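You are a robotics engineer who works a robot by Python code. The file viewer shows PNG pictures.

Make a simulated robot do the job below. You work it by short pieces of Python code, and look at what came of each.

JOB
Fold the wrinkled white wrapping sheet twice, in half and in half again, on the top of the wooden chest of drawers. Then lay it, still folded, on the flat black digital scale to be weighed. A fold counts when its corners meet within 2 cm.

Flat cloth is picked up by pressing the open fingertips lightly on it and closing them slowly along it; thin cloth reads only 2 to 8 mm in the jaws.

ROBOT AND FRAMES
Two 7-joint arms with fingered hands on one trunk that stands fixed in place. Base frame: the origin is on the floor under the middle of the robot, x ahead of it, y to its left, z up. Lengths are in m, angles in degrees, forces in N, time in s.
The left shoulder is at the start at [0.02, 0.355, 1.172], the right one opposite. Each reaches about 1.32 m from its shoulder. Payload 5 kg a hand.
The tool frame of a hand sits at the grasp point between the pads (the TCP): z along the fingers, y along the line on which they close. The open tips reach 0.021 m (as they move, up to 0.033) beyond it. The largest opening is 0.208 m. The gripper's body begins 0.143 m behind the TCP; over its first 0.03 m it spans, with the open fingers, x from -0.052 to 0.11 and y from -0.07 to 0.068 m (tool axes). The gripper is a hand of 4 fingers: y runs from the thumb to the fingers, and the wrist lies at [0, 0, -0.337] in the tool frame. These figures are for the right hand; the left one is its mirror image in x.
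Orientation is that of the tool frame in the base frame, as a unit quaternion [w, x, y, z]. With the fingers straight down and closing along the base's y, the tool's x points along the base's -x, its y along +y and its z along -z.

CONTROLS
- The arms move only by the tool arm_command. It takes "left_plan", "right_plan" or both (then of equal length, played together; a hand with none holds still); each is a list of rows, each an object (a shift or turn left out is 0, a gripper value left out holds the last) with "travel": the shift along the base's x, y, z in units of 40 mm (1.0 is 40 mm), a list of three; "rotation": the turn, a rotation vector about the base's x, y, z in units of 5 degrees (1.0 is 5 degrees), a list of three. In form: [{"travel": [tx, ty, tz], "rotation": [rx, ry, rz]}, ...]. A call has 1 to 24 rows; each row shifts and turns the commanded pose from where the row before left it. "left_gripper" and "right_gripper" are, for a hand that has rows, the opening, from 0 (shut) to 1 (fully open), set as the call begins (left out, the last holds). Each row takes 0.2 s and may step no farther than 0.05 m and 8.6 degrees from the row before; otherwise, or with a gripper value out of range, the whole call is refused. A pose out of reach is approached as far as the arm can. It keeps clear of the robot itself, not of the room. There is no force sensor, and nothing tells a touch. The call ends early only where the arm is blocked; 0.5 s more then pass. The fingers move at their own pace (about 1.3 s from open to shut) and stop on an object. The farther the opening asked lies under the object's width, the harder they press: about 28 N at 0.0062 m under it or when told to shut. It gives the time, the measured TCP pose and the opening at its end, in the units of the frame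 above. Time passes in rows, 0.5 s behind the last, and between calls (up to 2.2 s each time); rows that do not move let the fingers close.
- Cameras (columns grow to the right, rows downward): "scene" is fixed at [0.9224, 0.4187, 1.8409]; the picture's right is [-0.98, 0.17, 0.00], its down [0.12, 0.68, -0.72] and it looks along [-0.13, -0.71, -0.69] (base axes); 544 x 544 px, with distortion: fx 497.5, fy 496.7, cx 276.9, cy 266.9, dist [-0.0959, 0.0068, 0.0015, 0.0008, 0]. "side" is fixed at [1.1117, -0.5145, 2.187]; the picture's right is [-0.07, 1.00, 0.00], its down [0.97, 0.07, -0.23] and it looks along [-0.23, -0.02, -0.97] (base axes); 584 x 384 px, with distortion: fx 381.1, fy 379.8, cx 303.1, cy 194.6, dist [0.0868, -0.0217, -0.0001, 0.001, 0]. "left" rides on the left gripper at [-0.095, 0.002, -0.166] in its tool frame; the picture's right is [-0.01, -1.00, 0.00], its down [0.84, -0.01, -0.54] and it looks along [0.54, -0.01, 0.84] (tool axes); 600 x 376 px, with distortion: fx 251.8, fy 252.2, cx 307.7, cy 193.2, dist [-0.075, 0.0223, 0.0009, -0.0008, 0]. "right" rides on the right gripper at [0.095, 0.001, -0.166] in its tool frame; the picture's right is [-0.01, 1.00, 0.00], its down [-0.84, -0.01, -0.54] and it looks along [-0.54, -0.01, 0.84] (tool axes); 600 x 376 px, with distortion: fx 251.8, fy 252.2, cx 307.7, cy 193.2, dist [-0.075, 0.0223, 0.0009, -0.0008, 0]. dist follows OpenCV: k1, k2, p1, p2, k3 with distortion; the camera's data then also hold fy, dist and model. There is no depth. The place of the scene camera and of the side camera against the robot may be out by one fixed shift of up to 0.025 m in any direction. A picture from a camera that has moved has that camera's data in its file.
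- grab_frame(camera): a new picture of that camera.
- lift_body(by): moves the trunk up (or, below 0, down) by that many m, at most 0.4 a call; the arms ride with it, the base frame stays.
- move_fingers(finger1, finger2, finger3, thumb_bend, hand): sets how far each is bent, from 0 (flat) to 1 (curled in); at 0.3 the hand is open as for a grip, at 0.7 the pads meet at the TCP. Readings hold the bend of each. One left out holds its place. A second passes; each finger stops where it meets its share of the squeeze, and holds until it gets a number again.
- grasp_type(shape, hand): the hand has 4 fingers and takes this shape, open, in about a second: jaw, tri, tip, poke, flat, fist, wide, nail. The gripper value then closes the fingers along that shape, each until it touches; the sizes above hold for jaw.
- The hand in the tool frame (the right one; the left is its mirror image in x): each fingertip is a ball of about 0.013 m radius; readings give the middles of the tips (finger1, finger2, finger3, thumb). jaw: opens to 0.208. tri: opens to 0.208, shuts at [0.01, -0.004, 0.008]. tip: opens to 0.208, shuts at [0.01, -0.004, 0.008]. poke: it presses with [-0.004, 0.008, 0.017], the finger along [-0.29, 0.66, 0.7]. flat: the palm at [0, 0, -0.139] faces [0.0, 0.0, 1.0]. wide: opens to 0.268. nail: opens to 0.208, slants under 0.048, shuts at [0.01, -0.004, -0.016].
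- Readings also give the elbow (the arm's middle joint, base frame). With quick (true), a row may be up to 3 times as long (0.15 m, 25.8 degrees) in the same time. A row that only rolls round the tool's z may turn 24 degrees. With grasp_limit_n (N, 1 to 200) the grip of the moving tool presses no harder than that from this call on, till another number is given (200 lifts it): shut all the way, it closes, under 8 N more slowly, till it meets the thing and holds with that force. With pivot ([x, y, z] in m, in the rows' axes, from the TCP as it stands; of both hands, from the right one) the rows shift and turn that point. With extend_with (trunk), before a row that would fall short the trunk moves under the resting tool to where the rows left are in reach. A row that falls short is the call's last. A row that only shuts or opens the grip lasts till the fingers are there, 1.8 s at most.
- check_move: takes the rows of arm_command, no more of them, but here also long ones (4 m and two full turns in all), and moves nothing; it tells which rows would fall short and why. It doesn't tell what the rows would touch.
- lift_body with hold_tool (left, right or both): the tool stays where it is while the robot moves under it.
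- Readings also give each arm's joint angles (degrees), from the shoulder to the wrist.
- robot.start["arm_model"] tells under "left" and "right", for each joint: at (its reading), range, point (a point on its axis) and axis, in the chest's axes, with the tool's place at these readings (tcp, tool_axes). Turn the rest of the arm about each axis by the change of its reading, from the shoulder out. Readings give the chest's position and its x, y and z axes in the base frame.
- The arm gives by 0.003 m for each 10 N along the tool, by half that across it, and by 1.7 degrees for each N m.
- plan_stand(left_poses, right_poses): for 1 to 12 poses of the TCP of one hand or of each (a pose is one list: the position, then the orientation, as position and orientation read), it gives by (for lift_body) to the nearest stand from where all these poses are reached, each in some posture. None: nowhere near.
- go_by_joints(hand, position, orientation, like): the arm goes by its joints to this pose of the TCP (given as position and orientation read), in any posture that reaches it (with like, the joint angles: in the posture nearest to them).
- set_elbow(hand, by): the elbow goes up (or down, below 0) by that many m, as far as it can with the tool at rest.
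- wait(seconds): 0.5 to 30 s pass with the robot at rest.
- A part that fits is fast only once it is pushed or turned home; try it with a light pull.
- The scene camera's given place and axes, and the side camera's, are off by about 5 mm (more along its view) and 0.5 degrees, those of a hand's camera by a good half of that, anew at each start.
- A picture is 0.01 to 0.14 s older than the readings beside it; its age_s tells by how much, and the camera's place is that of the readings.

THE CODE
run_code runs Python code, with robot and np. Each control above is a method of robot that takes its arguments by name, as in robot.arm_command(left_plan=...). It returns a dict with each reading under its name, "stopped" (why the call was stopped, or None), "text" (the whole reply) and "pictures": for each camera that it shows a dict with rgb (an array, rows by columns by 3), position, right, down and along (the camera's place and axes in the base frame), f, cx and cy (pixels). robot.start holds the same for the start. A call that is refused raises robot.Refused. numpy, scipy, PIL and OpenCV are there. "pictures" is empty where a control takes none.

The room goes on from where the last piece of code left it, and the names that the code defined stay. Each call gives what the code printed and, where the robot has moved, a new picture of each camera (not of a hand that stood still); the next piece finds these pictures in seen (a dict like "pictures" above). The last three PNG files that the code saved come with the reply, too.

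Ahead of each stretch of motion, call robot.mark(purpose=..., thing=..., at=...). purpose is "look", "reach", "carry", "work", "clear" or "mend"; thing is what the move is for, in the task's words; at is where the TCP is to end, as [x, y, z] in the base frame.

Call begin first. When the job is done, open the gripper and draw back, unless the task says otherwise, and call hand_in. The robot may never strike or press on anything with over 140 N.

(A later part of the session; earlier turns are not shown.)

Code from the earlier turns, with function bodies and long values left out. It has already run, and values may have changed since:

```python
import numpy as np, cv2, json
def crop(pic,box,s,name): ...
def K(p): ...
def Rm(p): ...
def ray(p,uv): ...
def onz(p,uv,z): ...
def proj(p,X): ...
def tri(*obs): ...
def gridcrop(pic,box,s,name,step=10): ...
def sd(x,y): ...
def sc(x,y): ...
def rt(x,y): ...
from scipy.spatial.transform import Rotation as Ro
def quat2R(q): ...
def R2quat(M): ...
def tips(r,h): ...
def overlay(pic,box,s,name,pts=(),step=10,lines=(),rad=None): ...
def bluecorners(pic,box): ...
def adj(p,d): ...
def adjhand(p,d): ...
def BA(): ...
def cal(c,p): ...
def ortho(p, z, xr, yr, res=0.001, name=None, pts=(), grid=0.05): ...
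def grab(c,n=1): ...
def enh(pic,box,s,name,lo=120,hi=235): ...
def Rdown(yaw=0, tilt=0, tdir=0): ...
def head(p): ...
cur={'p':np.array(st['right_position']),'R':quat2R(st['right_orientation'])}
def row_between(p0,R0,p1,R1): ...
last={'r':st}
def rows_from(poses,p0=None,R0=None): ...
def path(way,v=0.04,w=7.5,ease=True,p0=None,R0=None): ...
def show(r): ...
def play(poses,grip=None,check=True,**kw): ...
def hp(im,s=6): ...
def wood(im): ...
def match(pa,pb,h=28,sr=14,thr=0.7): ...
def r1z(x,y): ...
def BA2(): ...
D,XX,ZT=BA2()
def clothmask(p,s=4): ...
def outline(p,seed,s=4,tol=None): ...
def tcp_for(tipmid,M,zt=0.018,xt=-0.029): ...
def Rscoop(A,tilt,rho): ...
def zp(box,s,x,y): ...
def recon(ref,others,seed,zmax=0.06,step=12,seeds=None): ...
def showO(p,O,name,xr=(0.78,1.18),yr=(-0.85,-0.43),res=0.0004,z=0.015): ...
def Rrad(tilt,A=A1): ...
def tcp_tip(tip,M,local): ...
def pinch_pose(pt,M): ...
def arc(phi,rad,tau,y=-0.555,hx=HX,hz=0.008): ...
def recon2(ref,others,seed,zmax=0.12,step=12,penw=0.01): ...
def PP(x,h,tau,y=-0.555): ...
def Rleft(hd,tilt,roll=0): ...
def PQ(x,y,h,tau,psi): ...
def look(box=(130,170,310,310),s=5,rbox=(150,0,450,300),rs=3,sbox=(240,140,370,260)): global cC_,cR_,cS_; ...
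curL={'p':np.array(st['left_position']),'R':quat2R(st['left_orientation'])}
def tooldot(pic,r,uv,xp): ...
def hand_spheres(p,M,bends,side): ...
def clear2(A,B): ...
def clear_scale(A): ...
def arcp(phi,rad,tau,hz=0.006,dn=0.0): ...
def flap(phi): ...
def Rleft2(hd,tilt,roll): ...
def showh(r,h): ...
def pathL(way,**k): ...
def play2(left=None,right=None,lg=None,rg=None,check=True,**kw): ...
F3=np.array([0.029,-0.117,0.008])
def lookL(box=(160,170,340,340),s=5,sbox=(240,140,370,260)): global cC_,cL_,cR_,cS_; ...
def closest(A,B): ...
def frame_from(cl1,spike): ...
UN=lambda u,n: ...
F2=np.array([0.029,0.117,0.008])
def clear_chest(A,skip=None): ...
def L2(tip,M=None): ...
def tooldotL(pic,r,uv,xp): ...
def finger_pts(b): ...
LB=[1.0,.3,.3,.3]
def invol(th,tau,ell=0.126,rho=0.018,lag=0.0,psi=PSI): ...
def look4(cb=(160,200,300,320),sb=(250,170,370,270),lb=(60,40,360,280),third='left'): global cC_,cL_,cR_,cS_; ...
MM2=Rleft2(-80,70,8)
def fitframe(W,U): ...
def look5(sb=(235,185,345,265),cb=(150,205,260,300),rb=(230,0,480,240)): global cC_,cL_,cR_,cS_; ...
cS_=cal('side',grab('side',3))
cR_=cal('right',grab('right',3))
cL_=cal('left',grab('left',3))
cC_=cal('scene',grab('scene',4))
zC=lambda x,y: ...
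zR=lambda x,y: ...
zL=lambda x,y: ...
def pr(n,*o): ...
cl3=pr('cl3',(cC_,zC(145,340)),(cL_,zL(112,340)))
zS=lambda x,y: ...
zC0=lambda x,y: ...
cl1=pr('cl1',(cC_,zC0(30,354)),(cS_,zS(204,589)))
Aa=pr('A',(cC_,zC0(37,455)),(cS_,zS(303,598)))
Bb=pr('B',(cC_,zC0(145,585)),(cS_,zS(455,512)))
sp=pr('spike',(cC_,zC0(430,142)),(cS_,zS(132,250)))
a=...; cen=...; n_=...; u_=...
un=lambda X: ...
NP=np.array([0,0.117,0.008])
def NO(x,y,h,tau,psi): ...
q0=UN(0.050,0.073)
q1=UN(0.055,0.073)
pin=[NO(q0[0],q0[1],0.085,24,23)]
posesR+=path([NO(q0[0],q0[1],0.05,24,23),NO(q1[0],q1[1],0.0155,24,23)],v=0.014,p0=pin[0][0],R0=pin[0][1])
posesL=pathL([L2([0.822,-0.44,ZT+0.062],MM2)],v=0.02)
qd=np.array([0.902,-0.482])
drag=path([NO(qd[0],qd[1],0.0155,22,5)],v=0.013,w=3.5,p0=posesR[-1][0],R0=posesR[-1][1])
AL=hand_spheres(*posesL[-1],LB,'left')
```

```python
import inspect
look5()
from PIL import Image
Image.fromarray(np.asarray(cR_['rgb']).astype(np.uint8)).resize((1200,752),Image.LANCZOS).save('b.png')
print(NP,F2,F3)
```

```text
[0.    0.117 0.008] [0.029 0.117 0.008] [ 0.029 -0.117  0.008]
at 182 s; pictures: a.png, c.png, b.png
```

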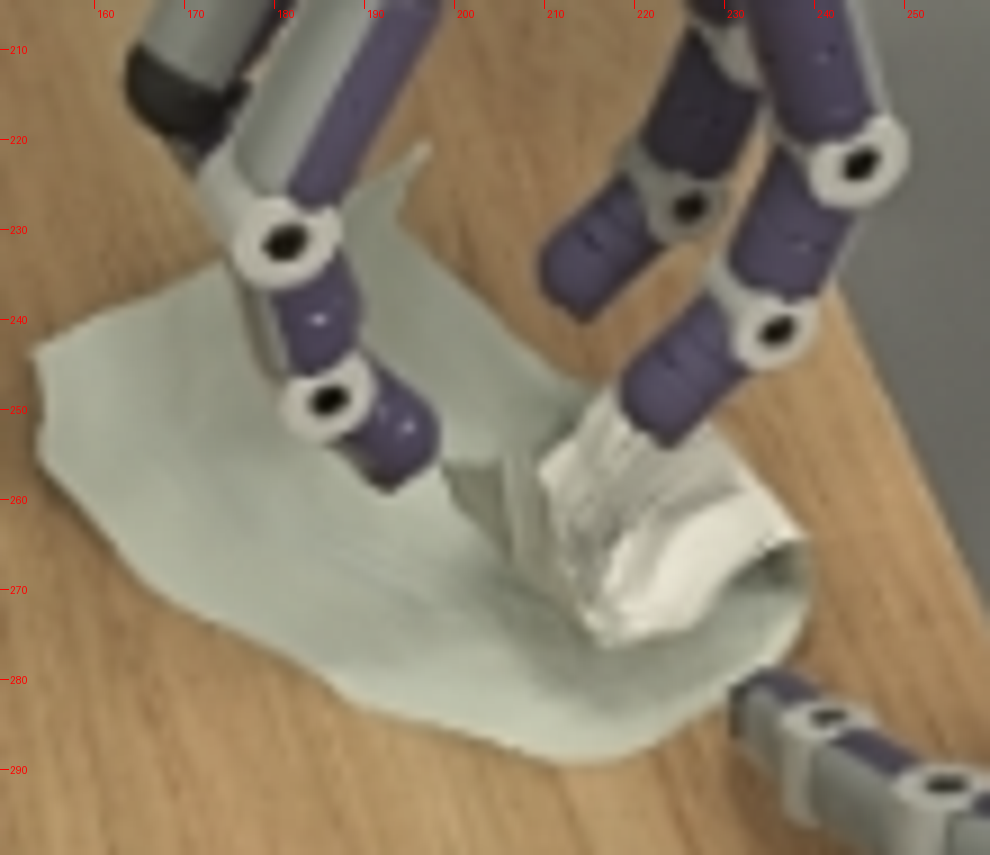

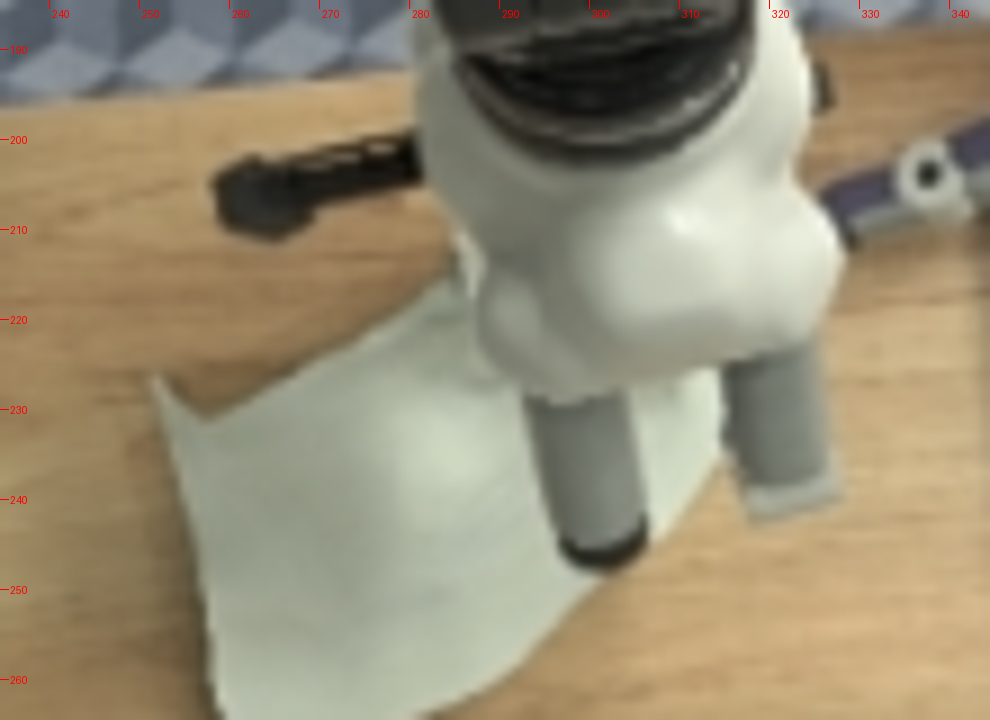

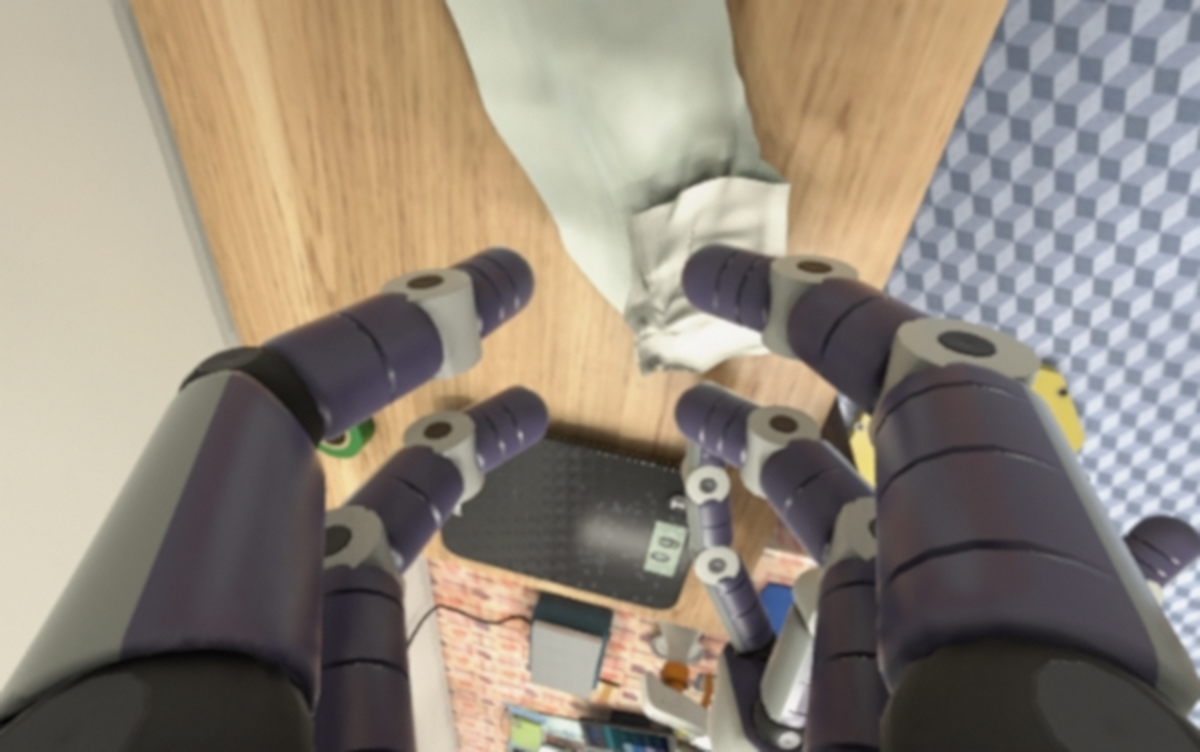

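```python
robot.mark(purpose='work',thing='white wrapping sheet (press the first flap down)',at=list(map(float,posesR[-1][0])))
r=play2(left=posesL,right=posesR,rg=1.0)
print(tips(r,'right').round(4)-[0,0,ZT]); print(tips(r,'left').round(4)-[0,0,ZT])
look5(rb=(300,60,540,260))
```

```text
left t 184.6 stopped None p [0.703, -0.458, 1.0299] err mm [-0.4 -0.4  2.3] rot err [ 0.1 -0.  -0.3] gap 0.1033
  joints [84.9, -1.0, -86.6, 78.9, -94.3, 22.4, -99.5] elbow [0.5286, 0.3099, 1.1251] bend [1.0, 0.3, 0.3, 0.3]
  tips [[0.6544, -0.4075, 1.0768], [0.8209, -0.4412, 1.0155], [0.5912, -0.4693, 0.9846], [0.5785, -0.4905, 1.0382]]
right t 184.6 stopped None p [1.0207, -0.4876, 1.021] err mm [-0.6 -1.2 -0.6] rot err [-0.   0.3 -0.1] gap 0.207
  joints [-66.9, 145.5, 59.8, 53.2, -60.7, 65.2, -10.5] elbow [0.4327, -0.6149, 1.324] bend [0.3, 0.3, 0.3, 0.3]
  tips [[0.9363, -0.5553, 0.9668], [0.9141, -0.5013, 0.9653], [1.1116, -0.4181, 1.0597], [1.1345, -0.4724, 1.0609]]
[[ 0.9363     -0.5553      0.01557838]
 [ 0.9141     -0.5013      0.01407838]
 [ 1.1116     -0.4181      0.10847838]
 [ 1.1345     -0.4724      0.10967838]]
[[ 0.6544     -0.4075      0.12557838]
 [ 0.8209     -0.4412      0.06427838]
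 [ 0.5912     -0.4693      0.03337838]
 [ 0.5785     -0.4905      0.08697838]]
at 185 s; pictures: scene, right, left, side, a.png, b.png, c.png
```

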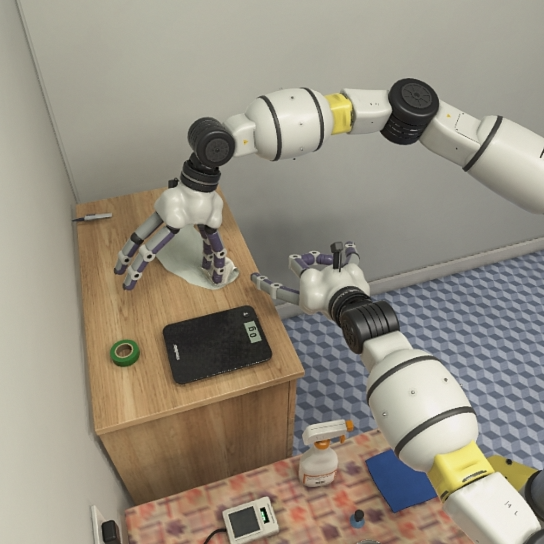

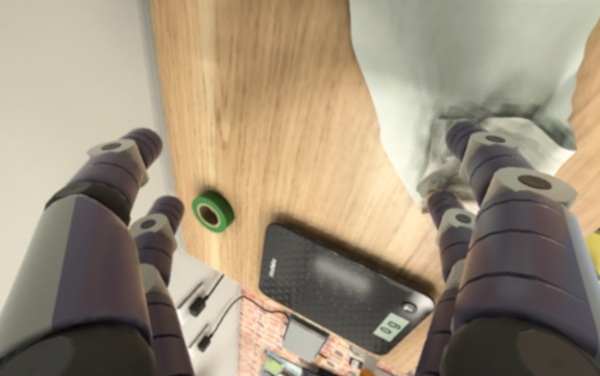

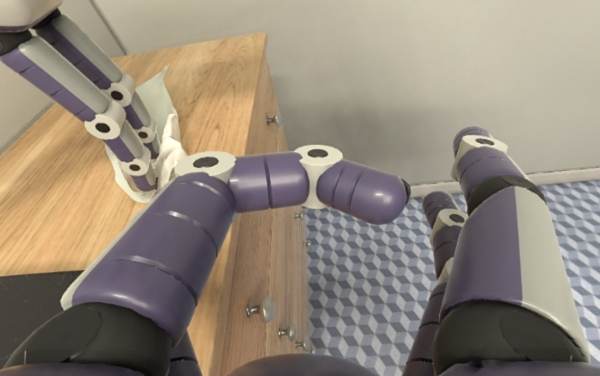

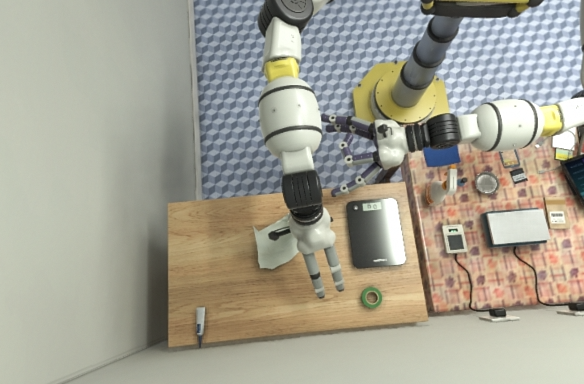

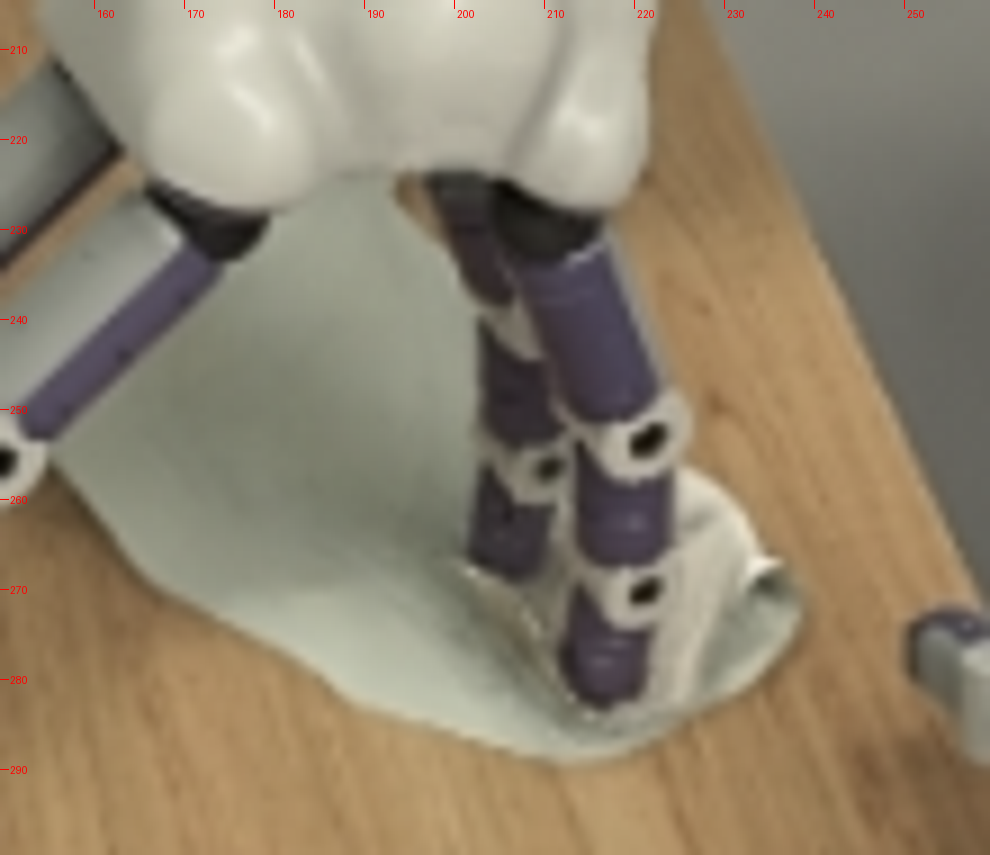

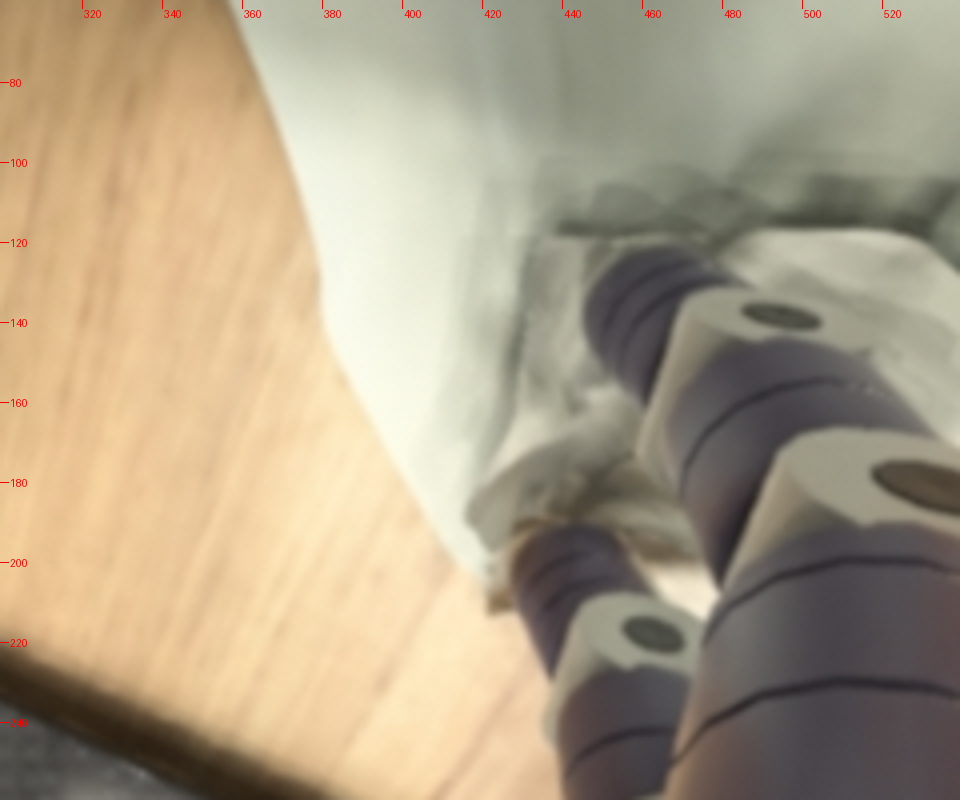

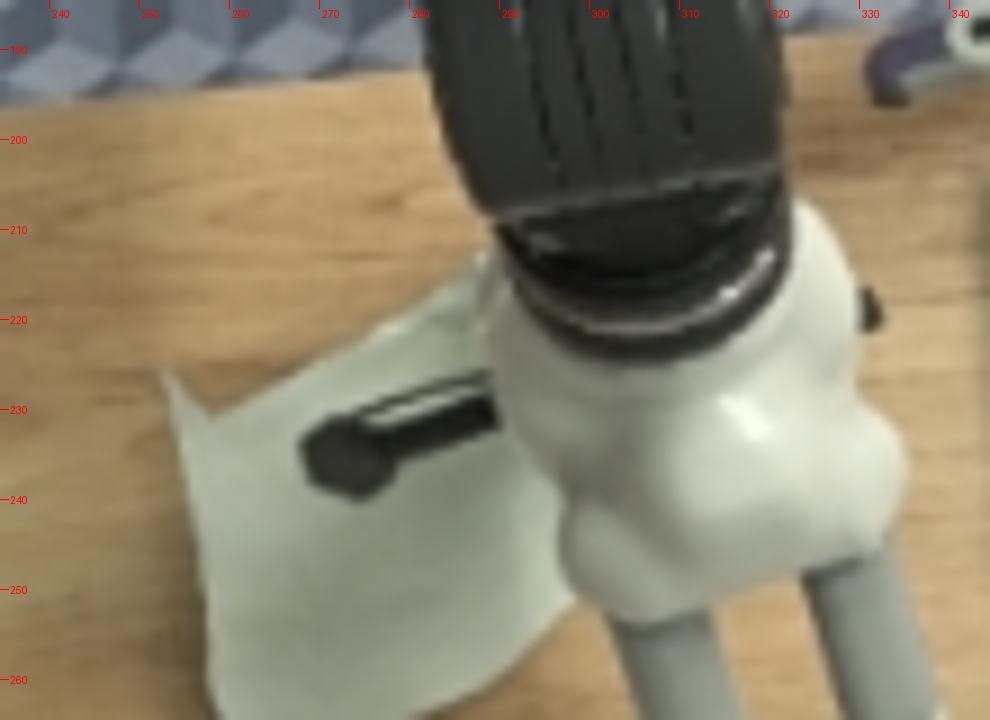

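```python
overlay(cL_,(90,50,220,220),6,'a.png',(),10)
overlay(cR_,(380,60,600,260),5,'b.png',(),20)
print(tips(r,'right'))
for nm,uv in [('flap right corner',zp((300,60),4,540,238)),('flap lump',zp((300,60),4,468,510)),('flap left tip',zp((300,60),4,490,605)),('C',zp((300,60),4,330,345))]:
    for h in (0.004,0.012,0.02):
        X=onz(cR_,uv,ZT+h); print(nm,h,np.round(X,3),un(np.ravel(X)))
```

```text
[[ 0.93633471 -0.55533431  0.96675591]
 [ 0.91408752 -0.50133232  0.96534955]
 [ 1.11162683 -0.41814704  1.0597324 ]
 [ 1.1344699  -0.47243938  1.06089256]]
flap right corner 0.004 [ 0.961 -0.554  0.955] (0.072, 0.032)
flap right corner 0.012 [ 0.962 -0.556  0.963] (0.072, 0.029)
flap right corner 0.02 [ 0.963 -0.558  0.971] (0.072, 0.027)
flap lump 0.004 [ 0.938 -0.497  0.955] (0.081, 0.093)
flap lump 0.012 [ 0.94  -0.501  0.963] (0.081, 0.088)
flap lump 0.02 [ 0.942 -0.505  0.971] (0.08, 0.084)
flap left tip 0.004 [ 0.92  -0.479  0.955] (0.074, 0.118)
flap left tip 0.012 [ 0.923 -0.483  0.963] (0.074, 0.113)
flap left tip 0.02 [ 0.925 -0.488  0.971] (0.074, 0.107)
C 0.004 [ 0.984 -0.514  0.955] (0.112, 0.055)
C 0.012 [ 0.985 -0.517  0.963] (0.11, 0.052)
C 0.02 [ 0.985 -0.521  0.971] (0.109, 0.049)
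at 185 s; pictures: a.png, b.png
```

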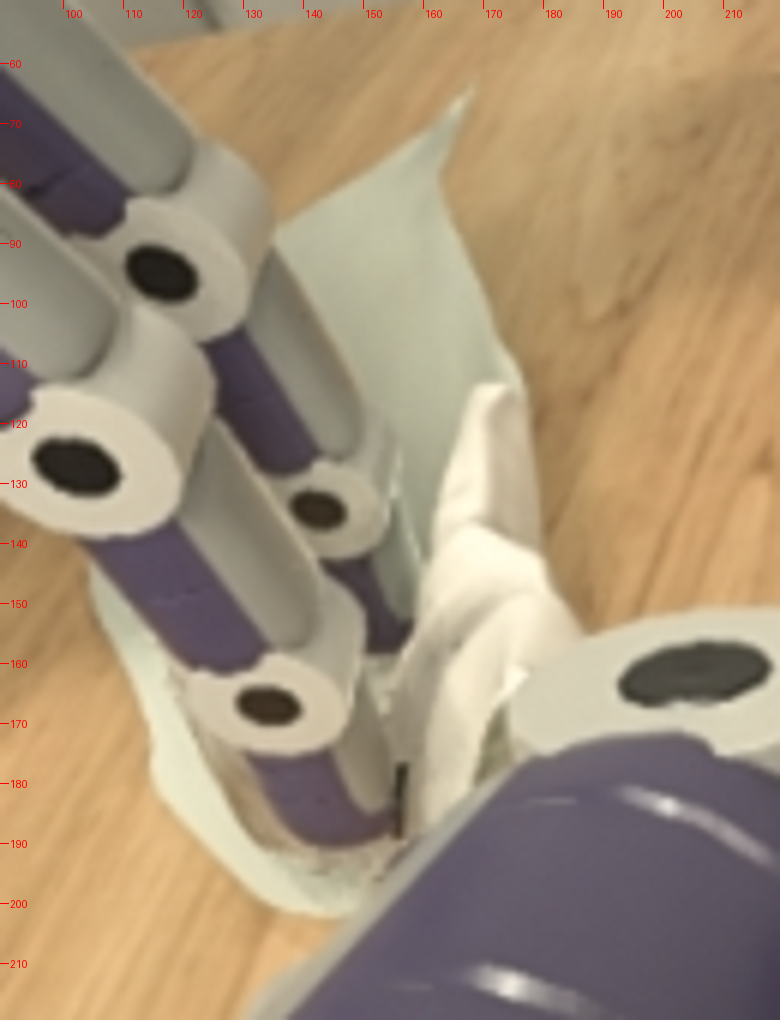

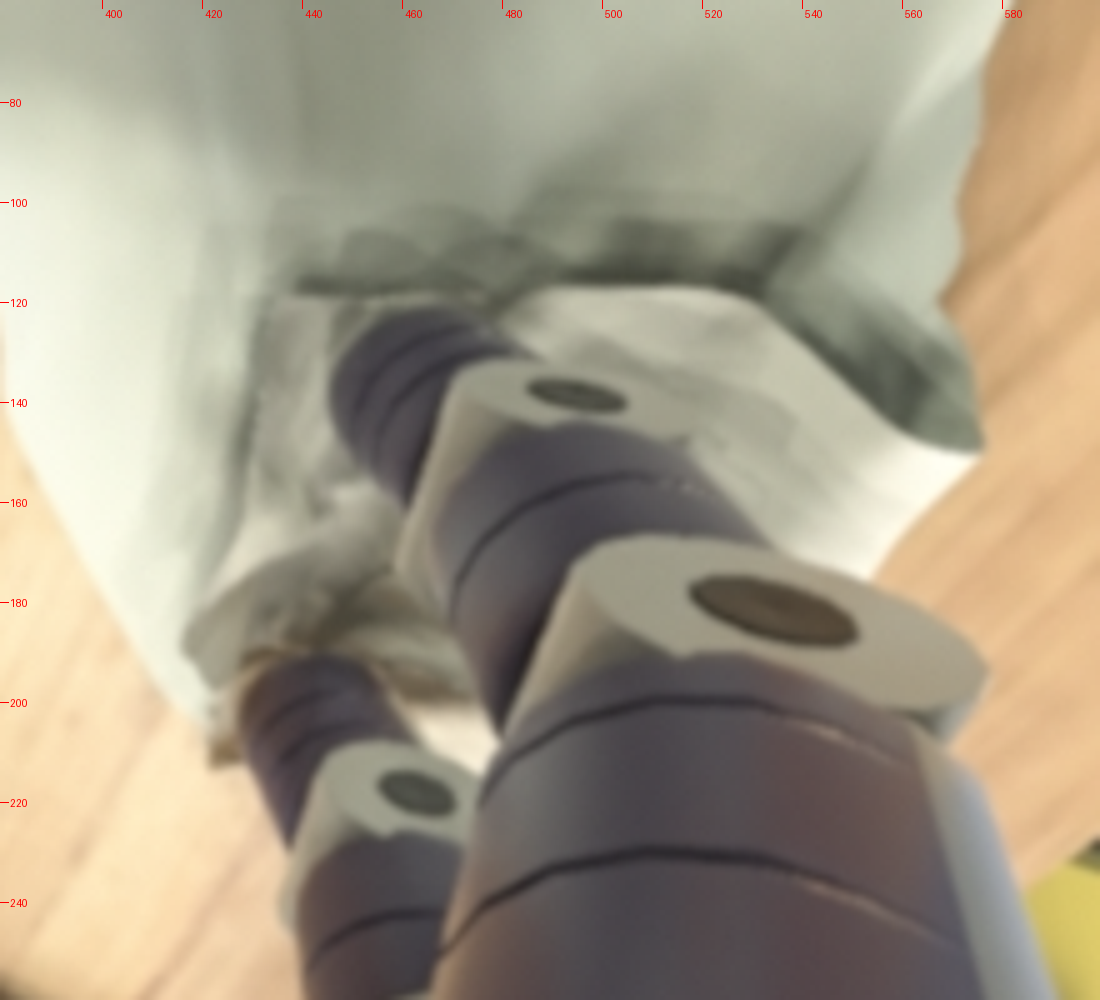

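```python
robot.mark(purpose='work',thing='white wrapping sheet (slide it within reach of the left hand)',at=list(map(float,drag[-1][0])))
T0=tips(last['r'],'right')
r=play2(right=drag)
T1=tips(r,'right'); print(T1.round(4)-[0,0,ZT])
look5(sb=(245,175,355,265),cb=(160,215,270,320),rb=(380,60,600,260))
overlay(cL_,(60,60,220,240),6,'c.png',(),10)
```

```text
right t 186.6 stopped None p [1.0083, -0.4727, 1.0192] err mm [1.2 0.1 1.2] rot err [ 0.3  0.2 -0.1] gap 0.2076
  joints [-64.1, 146.7, 56.6, 59.8, -67.7, 64.6, 15.7] elbow [0.4251, -0.6082, 1.3492] bend [0.3, 0.3, 0.3, 0.3]
  tips [[0.9053, -0.511, 0.9684], [0.9008, -0.4528, 0.9672], [1.1175, -0.4348, 1.0543], [1.1225, -0.4935, 1.0552]]
[[ 0.9053     -0.511       0.01717838]
 [ 0.9008     -0.4528      0.01597838]
 [ 1.1175     -0.4348      0.10307838]
 [ 1.1225     -0.4935      0.10397838]]
at 187 s; pictures: scene, right, side, a.png, b.png, c.png
```

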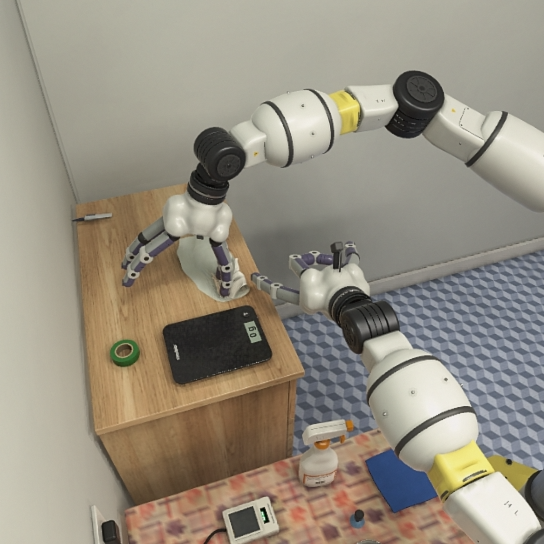

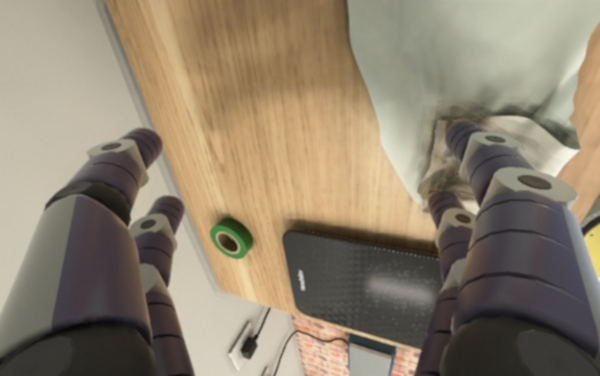

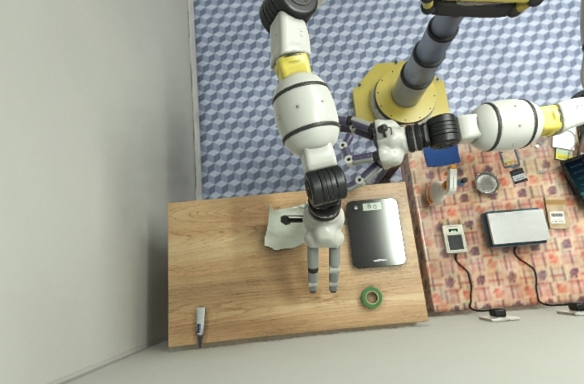

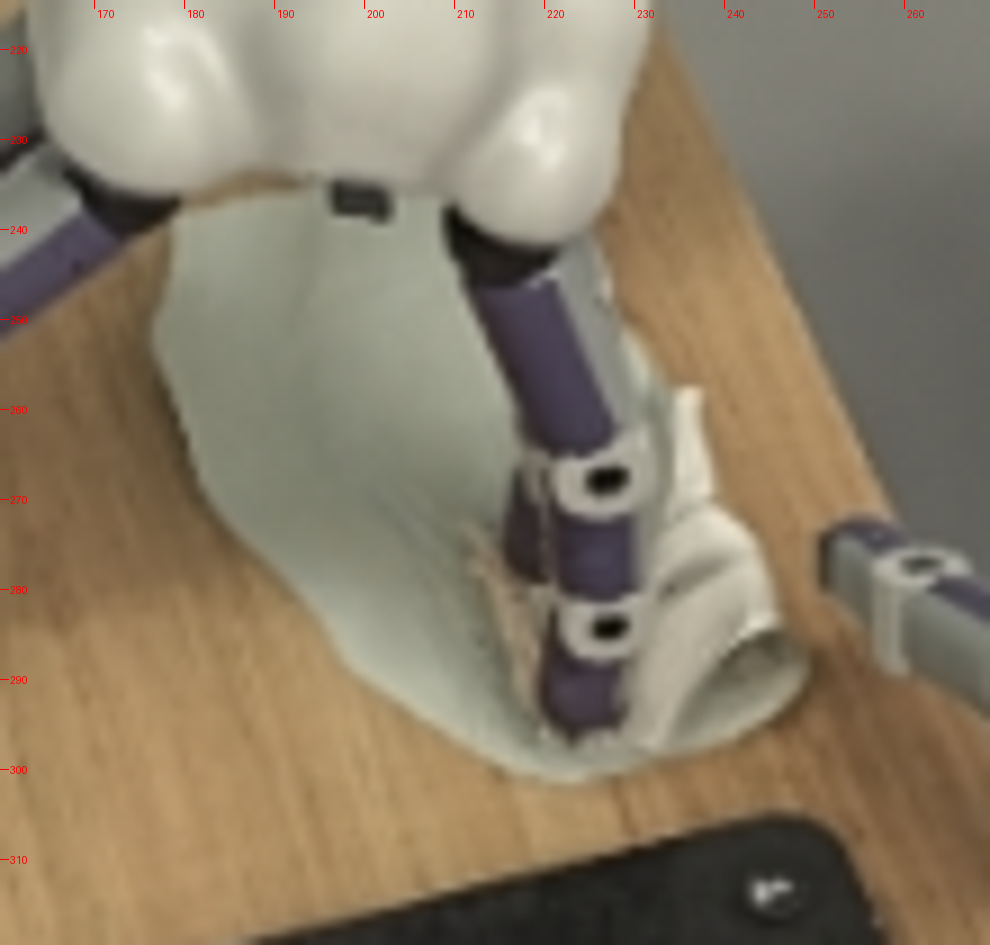

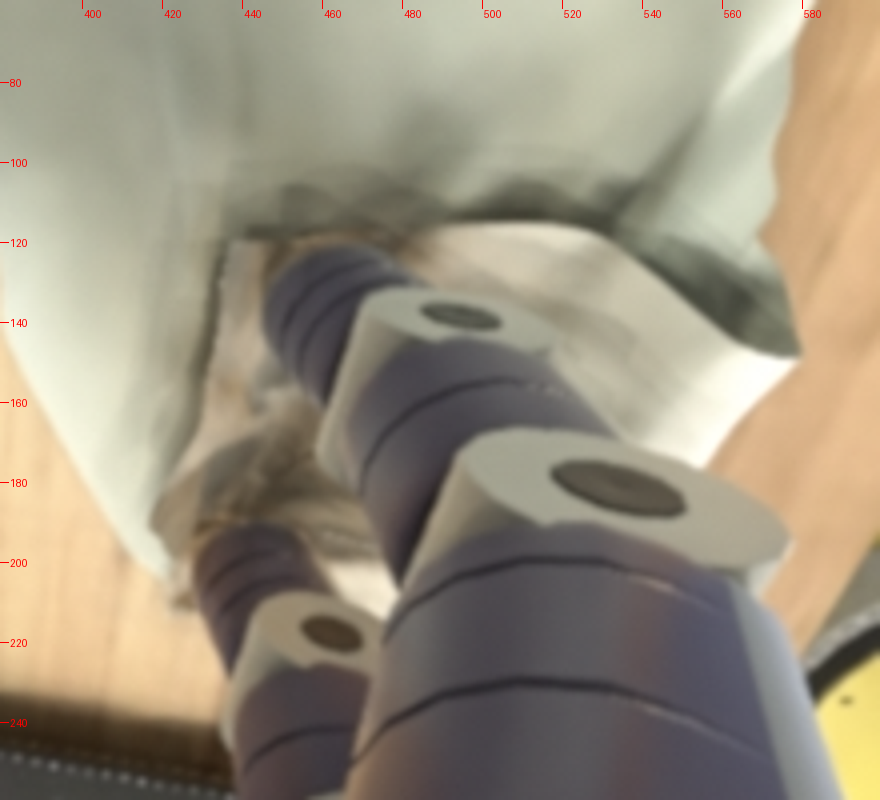

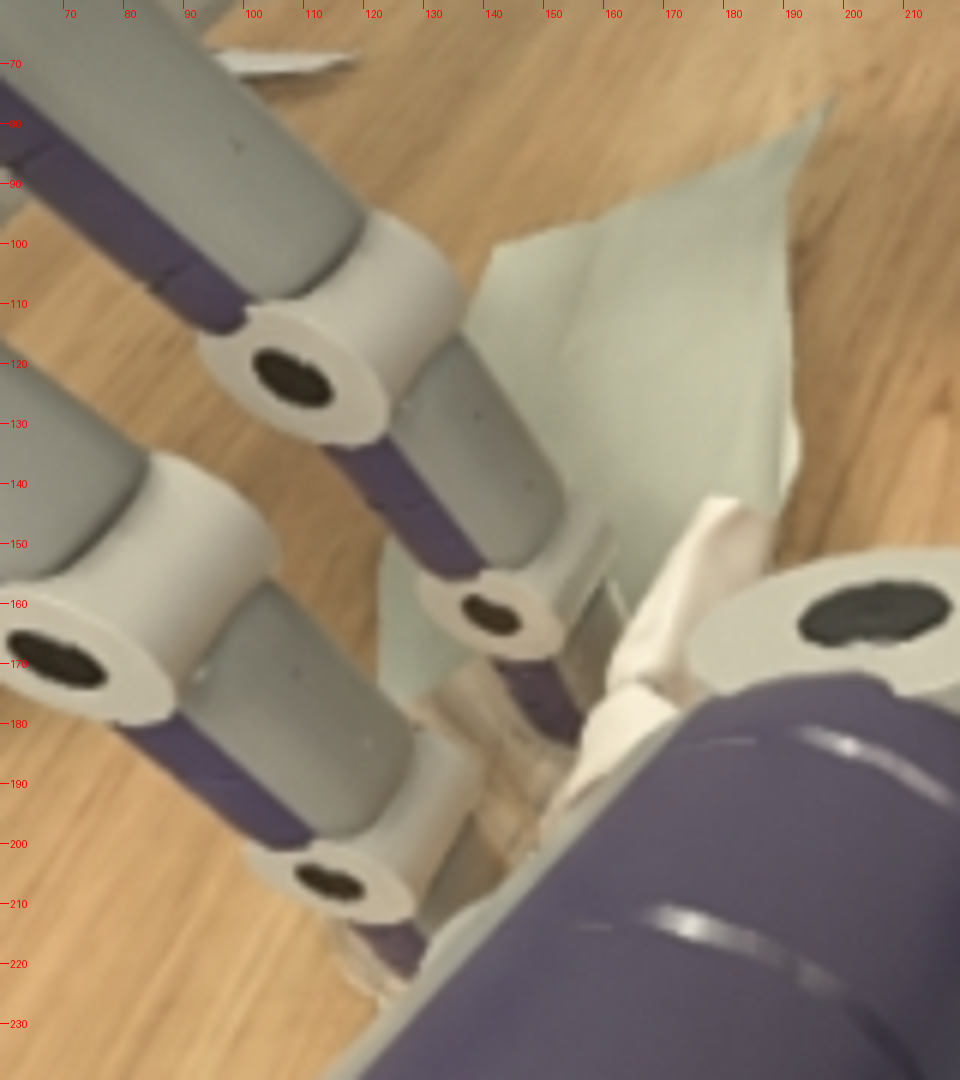

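```python
m0=T0[:2,:2].mean(0); m1=T1[:2,:2].mean(0)
a0=np.degrees(np.arctan2(*(T0[1,:2]-T0[0,:2])[::-1])); a1=np.degrees(np.arctan2(*(T1[1,:2]-T1[0,:2])[::-1])); print(a0,a1)
def setframe(c,ang):
    global cen,u_,n_,uang
    cen=np.array(c); uang=ang; u_=np.array([np.cos(np.radians(ang)),np.sin(np.radians(ang))]); n_=np.array([-u_[1],u_[0]])
def rot2(a): a=np.radians(a); return np.array([[np.cos(a),-np.sin(a)],[np.sin(a),np.cos(a)]])
setframe(m1+rot2(a1-a0)@(cen-m0),30.1+a1-a0); print(cen,uang)
cb=(160,215);rb=(380,60);lb=(60,60)
X=pr('kink',(cC_,zp(cb,9,690,388)),(cR_,zp(rb,4,800,357)),(cL_,zp(lb,6,725,498)));print(un(X))
X=pr('flap right corner',(cC_,zp(cb,9,470,525)),(cR_,zp(rb,4,225,238)));print(un(X))
X=pr('flap left tip',(cC_,zp(cb,9,540,740)),(cR_,zp(rb,4,172,605)),(cL_,zp(lb,6,380,995)));print(un(X))
X=pr('C',(cC_,zp(cb,9,345,668)),(cR_,zp(rb,4,8,345)));print(un(X))
print([un(t) for t in T1[:2]])
for nm,px in [('left apex',(805,668)),('left top',(765,630)),('mid top',(705,505)),('mid back',(765,560)),('bump',(655,745)),('elbow',(560,783))]:
    print(nm,[(h,un(np.ravel(onz(cC_,zp(cb,9,*px),ZT+h)))) for h in (0.004,0.015,0.025,0.035)])
overlay(cC_,(205,250,260,310),16,'a.png',(),5)
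```

```text
112.39018139166654 94.4354110493202
[ 0.86578081 -0.5636399 ] 12.145229657653658
kink [ 0.859 -0.529  1.003] h 52 [[0.3, 0.2], [-4.5, 0.7], [0.6, -1.5]]
(0.0, 0.035)
flap right corner [ 0.926 -0.522  0.967] h 16 [[-0.5, 0.1], [1.9, 0.2]]
(0.068, 0.028)
flap left tip [ 0.912 -0.439  0.963] h 12 [[0.1, 0.1], [-0.2, 0.0], [0.1, -0.2]]
(0.072, 0.112)
C [ 0.963 -0.487  0.952] h 0 [[0.5, -0.0], [-1.3, -0.3]]
(0.111, 0.055)
[(0.05, 0.043), (0.058, 0.101)]
left apex [(0.004, (-0.006, 0.105)), (0.015, (-0.003, 0.116)), (0.025, (-0.0, 0.125)), (0.035, (0.003, 0.134))]
left top [(0.004, (-0.001, 0.087)), (0.015, (0.002, 0.098)), (0.025, (0.005, 0.107)), (0.035, (0.008, 0.117))]
mid top [(0.004, (-0.002, 0.033)), (0.015, (0.002, 0.044)), (0.025, (0.004, 0.054)), (0.035, (0.007, 0.064))]
mid back [(0.004, (-0.01, 0.061)), (0.015, (-0.007, 0.071)), (0.025, (-0.004, 0.081)), (0.035, (-0.001, 0.091))]
bump [(0.004, (0.042, 0.118)), (0.015, (0.044, 0.128)), (0.025, (0.047, 0.137)), (0.035, (0.049, 0.146))]
elbow [(0.004, (0.07, 0.122)), (0.015, (0.072, 0.132)), (0.025, (0.074, 0.141)), (0.035, (0.076, 0.15))]
at 187 s; pictures: a.png
```

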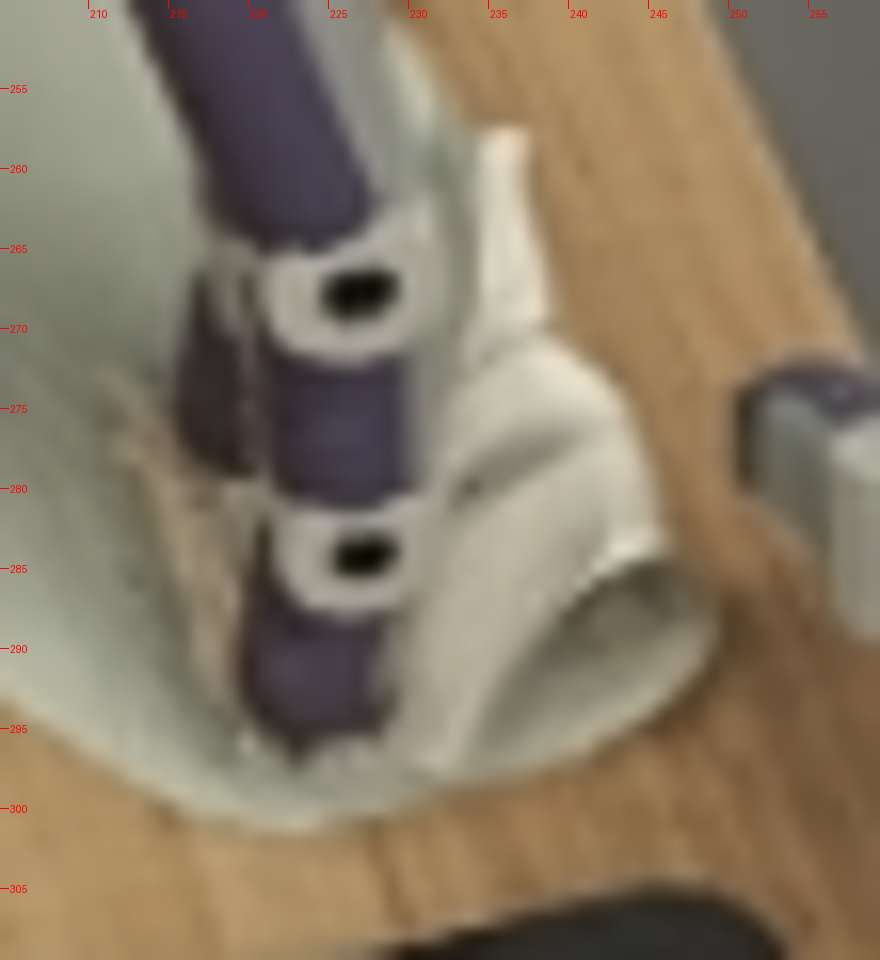

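```python
def U3(u,n,h): return np.r_[UN(u,n),ZT+h]
print(tips(last['r'],'left').round(3))
print(np.degrees(Ro.from_matrix(curL['R']@Rleft2(-76,68,6).T).magnitude()),np.degrees(Ro.from_matrix(curL['R']@MM2.T).magnitude()))
RS=hand_spheres(cur['p'],cur['R'],[.3]*4,'right')
for M,nm in [(Rleft2(-76,68,6),'76/68/6'),(Rleft2(-72,66,8),'72/66/8'),(Rleft2(-70,62,10),'70/62/10'),(Rleft2(-66,60,10),'66/60/10')]:
    print(nm)
    for q in [(-0.024,0.10,0.05),(0.003,0.097,0.0155),(-0.026,0.068,0.056),(0.004,0.066,0.0155),(-0.026,0.04,0.056),(0.006,0.036,0.0155)]:
        P=L2(U3(*q),M); A=hand_spheres(P[0],P[1],LB,'left')
        t=robot.check_move(left_plan=rows_from([P],curL['p'],curL['R']))['text']
        print(q,P[0].round(3),'R',round(clear2(A,RS),3),'scale',round(clear_scale(A),3),'chest',round(clear_chest(A,1),3),round(clear_chest(A),3),t[:90])
```

```text
[[ 0.654 -0.408  1.076]
 [ 0.821 -0.441  1.015]
 [ 0.591 -0.469  0.984]
 [ 0.578 -0.491  1.038]]
5.452589398286355 1.7591360615107184e-14
76/68/6
(-0.024, 0.1, 0.05) [ 0.705 -0.499  1.02 ] R 0.042 scale 0.046 chest 0.093 0.037 every row is in reach
left fingertips at the last pose, as now bent (base frame): [[0.656,
(0.003, 0.097, 0.0155) [ 0.732 -0.496  0.985] R 0.024 scale 0.009 chest 0.049 0.002 every row is in reach
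left fingertips at the last pose, as now bent (base frame): [[0.683,
(-0.026, 0.068, 0.056) [ 0.71  -0.53   1.026] R 0.04 scale 0.066 chest 0.098 0.043 every row is in reach
left fingertips at the last pose, as now bent (base frame): [[0.66, 
(0.004, 0.066, 0.0155) [ 0.74  -0.526  0.985] R 0.019 scale 0.023 chest 0.048 0.002 every row is in reach
left fingertips at the last pose, as now bent (base frame): [[0.69, 
(-0.026, 0.04, 0.056) [ 0.716 -0.558  1.026] R 0.036 scale 0.079 chest 0.097 0.043 every row is in reach
left fingertips at the last pose, as now bent (base frame): [[0.666,
(0.006, 0.036, 0.0155) [ 0.748 -0.555  0.985] R 0.015 scale 0.043 chest 0.046 0.002 every row is in reach
left fingertips at the last pose, as now bent (base frame): [[0.698,
72/66/8
(-0.024, 0.1, 0.05) [ 0.707 -0.506  1.016] R 0.042 scale 0.049 chest 0.101 0.037 every row is in reach
left fingertips at the last pose, as now bent (base frame): [[0.654,
(0.003, 0.097, 0.0155) [ 0.734 -0.503  0.981] R 0.024 scale 0.013 chest 0.057 0.002 every row is in reach
left fingertips at the last pose, as now bent (base frame): [[0.681,
(-0.026, 0.068, 0.056) [ 0.711 -0.538  1.022] R 0.04 scale 0.07 chest 0.106 0.043 every row is in reach
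left fingertips at the last pose, as now bent (base frame): [[0.658,
(0.004, 0.066, 0.0155) [ 0.741 -0.533  0.981] R 0.021 scale 0.029 chest 0.055 0.002 every row is in reach
left fingertips at the last pose, as now bent (base frame): [[0.688,
(-0.026, 0.04, 0.056) [ 0.717 -0.565  1.022] R 0.036 scale 0.085 chest 0.105 0.043 every row is in reach
left fingertips at the last pose, as now bent (base frame): [[0.664,
(0.006, 0.036, 0.0155) [ 0.749 -0.562  0.981] R 0.015 scale 0.049 chest 0.054 0.002 left hand would fall short: row 1 (row 1: the arm would meet the robot's body; short by 0.
70/62/10
(-0.024, 0.1, 0.05) [ 0.707 -0.509  1.012] R 0.042 scale 0.051 chest 0.11 0.037 every row is in reach
left fingertips at the last pose, as now bent (base frame): [[0.653,
(0.003, 0.097, 0.0155) [ 0.734 -0.506  0.978] R 0.024 scale 0.017 chest 0.066 0.002 every row is in reach
left fingertips at the last pose, as now bent (base frame): [[0.68, 
(-0.026, 0.068, 0.056) [ 0.712 -0.541  1.018] R 0.04 scale 0.075 chest 0.115 0.043 every row is in reach
left fingertips at the last pose, as now bent (base frame): [[0.658,
(0.004, 0.066, 0.0155) [ 0.742 -0.536  0.978] R 0.021 scale 0.034 chest 0.065 0.002 every row is in reach
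left fingertips at the last pose, as now bent (base frame): [[0.688,
(-0.026, 0.04, 0.056) [ 0.718 -0.568  1.018] R 0.036 scale 0.091 chest 0.114 0.043 left hand would fall short: row 1 (row 1: the arm would meet the robot's body; short by 0.
(0.006, 0.036, 0.0155) [ 0.75  -0.565  0.978] R 0.015 scale 0.055 chest 0.063 0.002 left hand would fall short: row 1 (row 1: the arm would meet the robot's body; short by 0.
66/60/10
(-0.024, 0.1, 0.05) [ 0.71  -0.517  1.012] R 0.042 scale 0.053 chest 0.119 0.037 every row is in reach
left fingertips at the last pose, as now bent (base frame): [[0.655,
(0.003, 0.097, 0.0155) [ 0.737 -0.515  0.978] R 0.024 scale 0.021 chest 0.075 0.002 every row is in reach
left fingertips at the last pose, as now bent (base frame): [[0.682,
(-0.026, 0.068, 0.056) [ 0.715 -0.549  1.018] R 0.04 scale 0.078 chest 0.124 0.043 every row is in reach
left fingertips at the last pose, as now bent (base frame): [[0.66, 
(0.004, 0.066, 0.0155) [ 0.745 -0.545  0.978] R 0.022 scale 0.041 chest 0.074 0.002 left hand would fall short: row 1 (row 1: the arm would meet the robot's body; short by 0.
(-0.026, 0.04, 0.056) [ 0.721 -0.576  1.018] R 0.036 scale 0.096 chest 0.124 0.043 left hand would fall short: row 1 (row 1: the arm would meet the robot's body; short by 0.
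(0.006, 0.036, 0.0155) [ 0.753 -0.574  0.978] R 0.015 scale 0.061 chest 0.072 0.002 left hand would fall short: row 1 (row 1: the arm would meet the robot's body; short by 0.
at 187 s; pictures: scene, side
```

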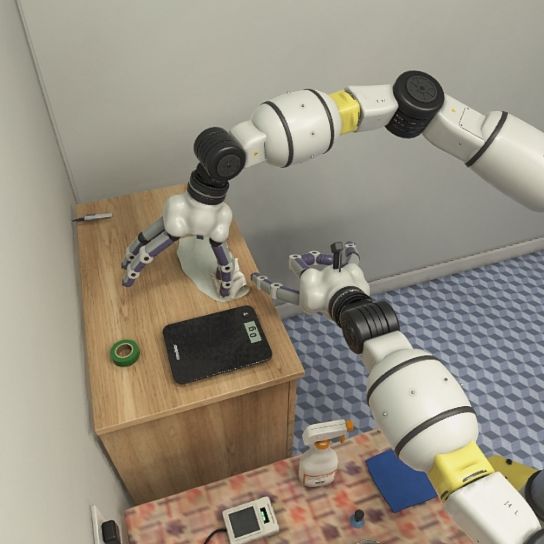

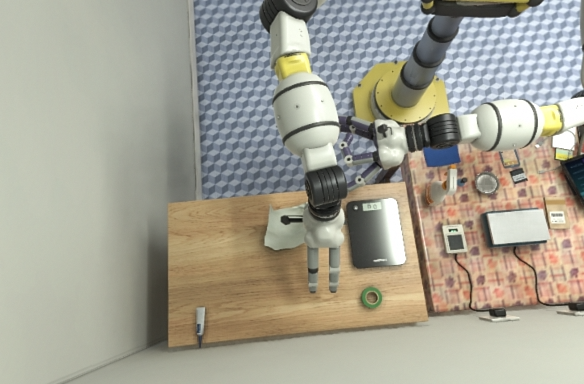

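```python
Ma=Rleft2(-70,62,10); Mb=Rleft2(-72,66,8); Mc=Rleft2(-76,68,6)
way=[L2(U3(-0.017,0.099,0.047),Ma),L2(U3(-0.004,0.096,0.027),Ma),L2(U3(0.002,0.094,0.0135),Ma)]
ps=pathL(way,v=0.013,w=4)
print(len(ps),min(clear_scale(hand_spheres(p,M,LB,'left')) for p,M in ps),min(clear2(hand_spheres(p,M,LB,'left'),RS) for p,M in ps))
robot.mark(purpose='work',thing='white wrapping sheet (crease the first fold)',at=list(map(float,ps[-1][0])))
r=play2(left=ps)
t=tips(r,'left')[1]; print(un(t),t[2]-ZT)
look5(sb=(245,175,355,265),cb=(160,215,270,320),rb=(380,60,600,260))
overlay(cL_,(60,60,260,260),5,'c.png',(),10)
```

```text
9 0.018571365131586366 0.02515038570909922
left t 188.8 stopped None p [0.7345, -0.511, 0.9777] err mm [ 0.6 -1.5  1.9] rot err [ 0.1 -0.4  0. ] gap 0.1033
  joints [87.6, -10.5, -91.4, 69.5, -111.3, 27.9, -78.4] elbow [0.515, 0.2282, 1.153] bend [1.0, 0.3, 0.3, 0.3]
  tips [[0.6787, -0.4764, 1.0305], [0.8486, -0.4739, 0.9668], [0.6257, -0.534, 0.9297], [0.6172, -0.5644, 0.9796]]
(0.002, 0.091) 0.015599586791454234
at 189 s; pictures: scene, left, side, a.png, b.png, c.png
```

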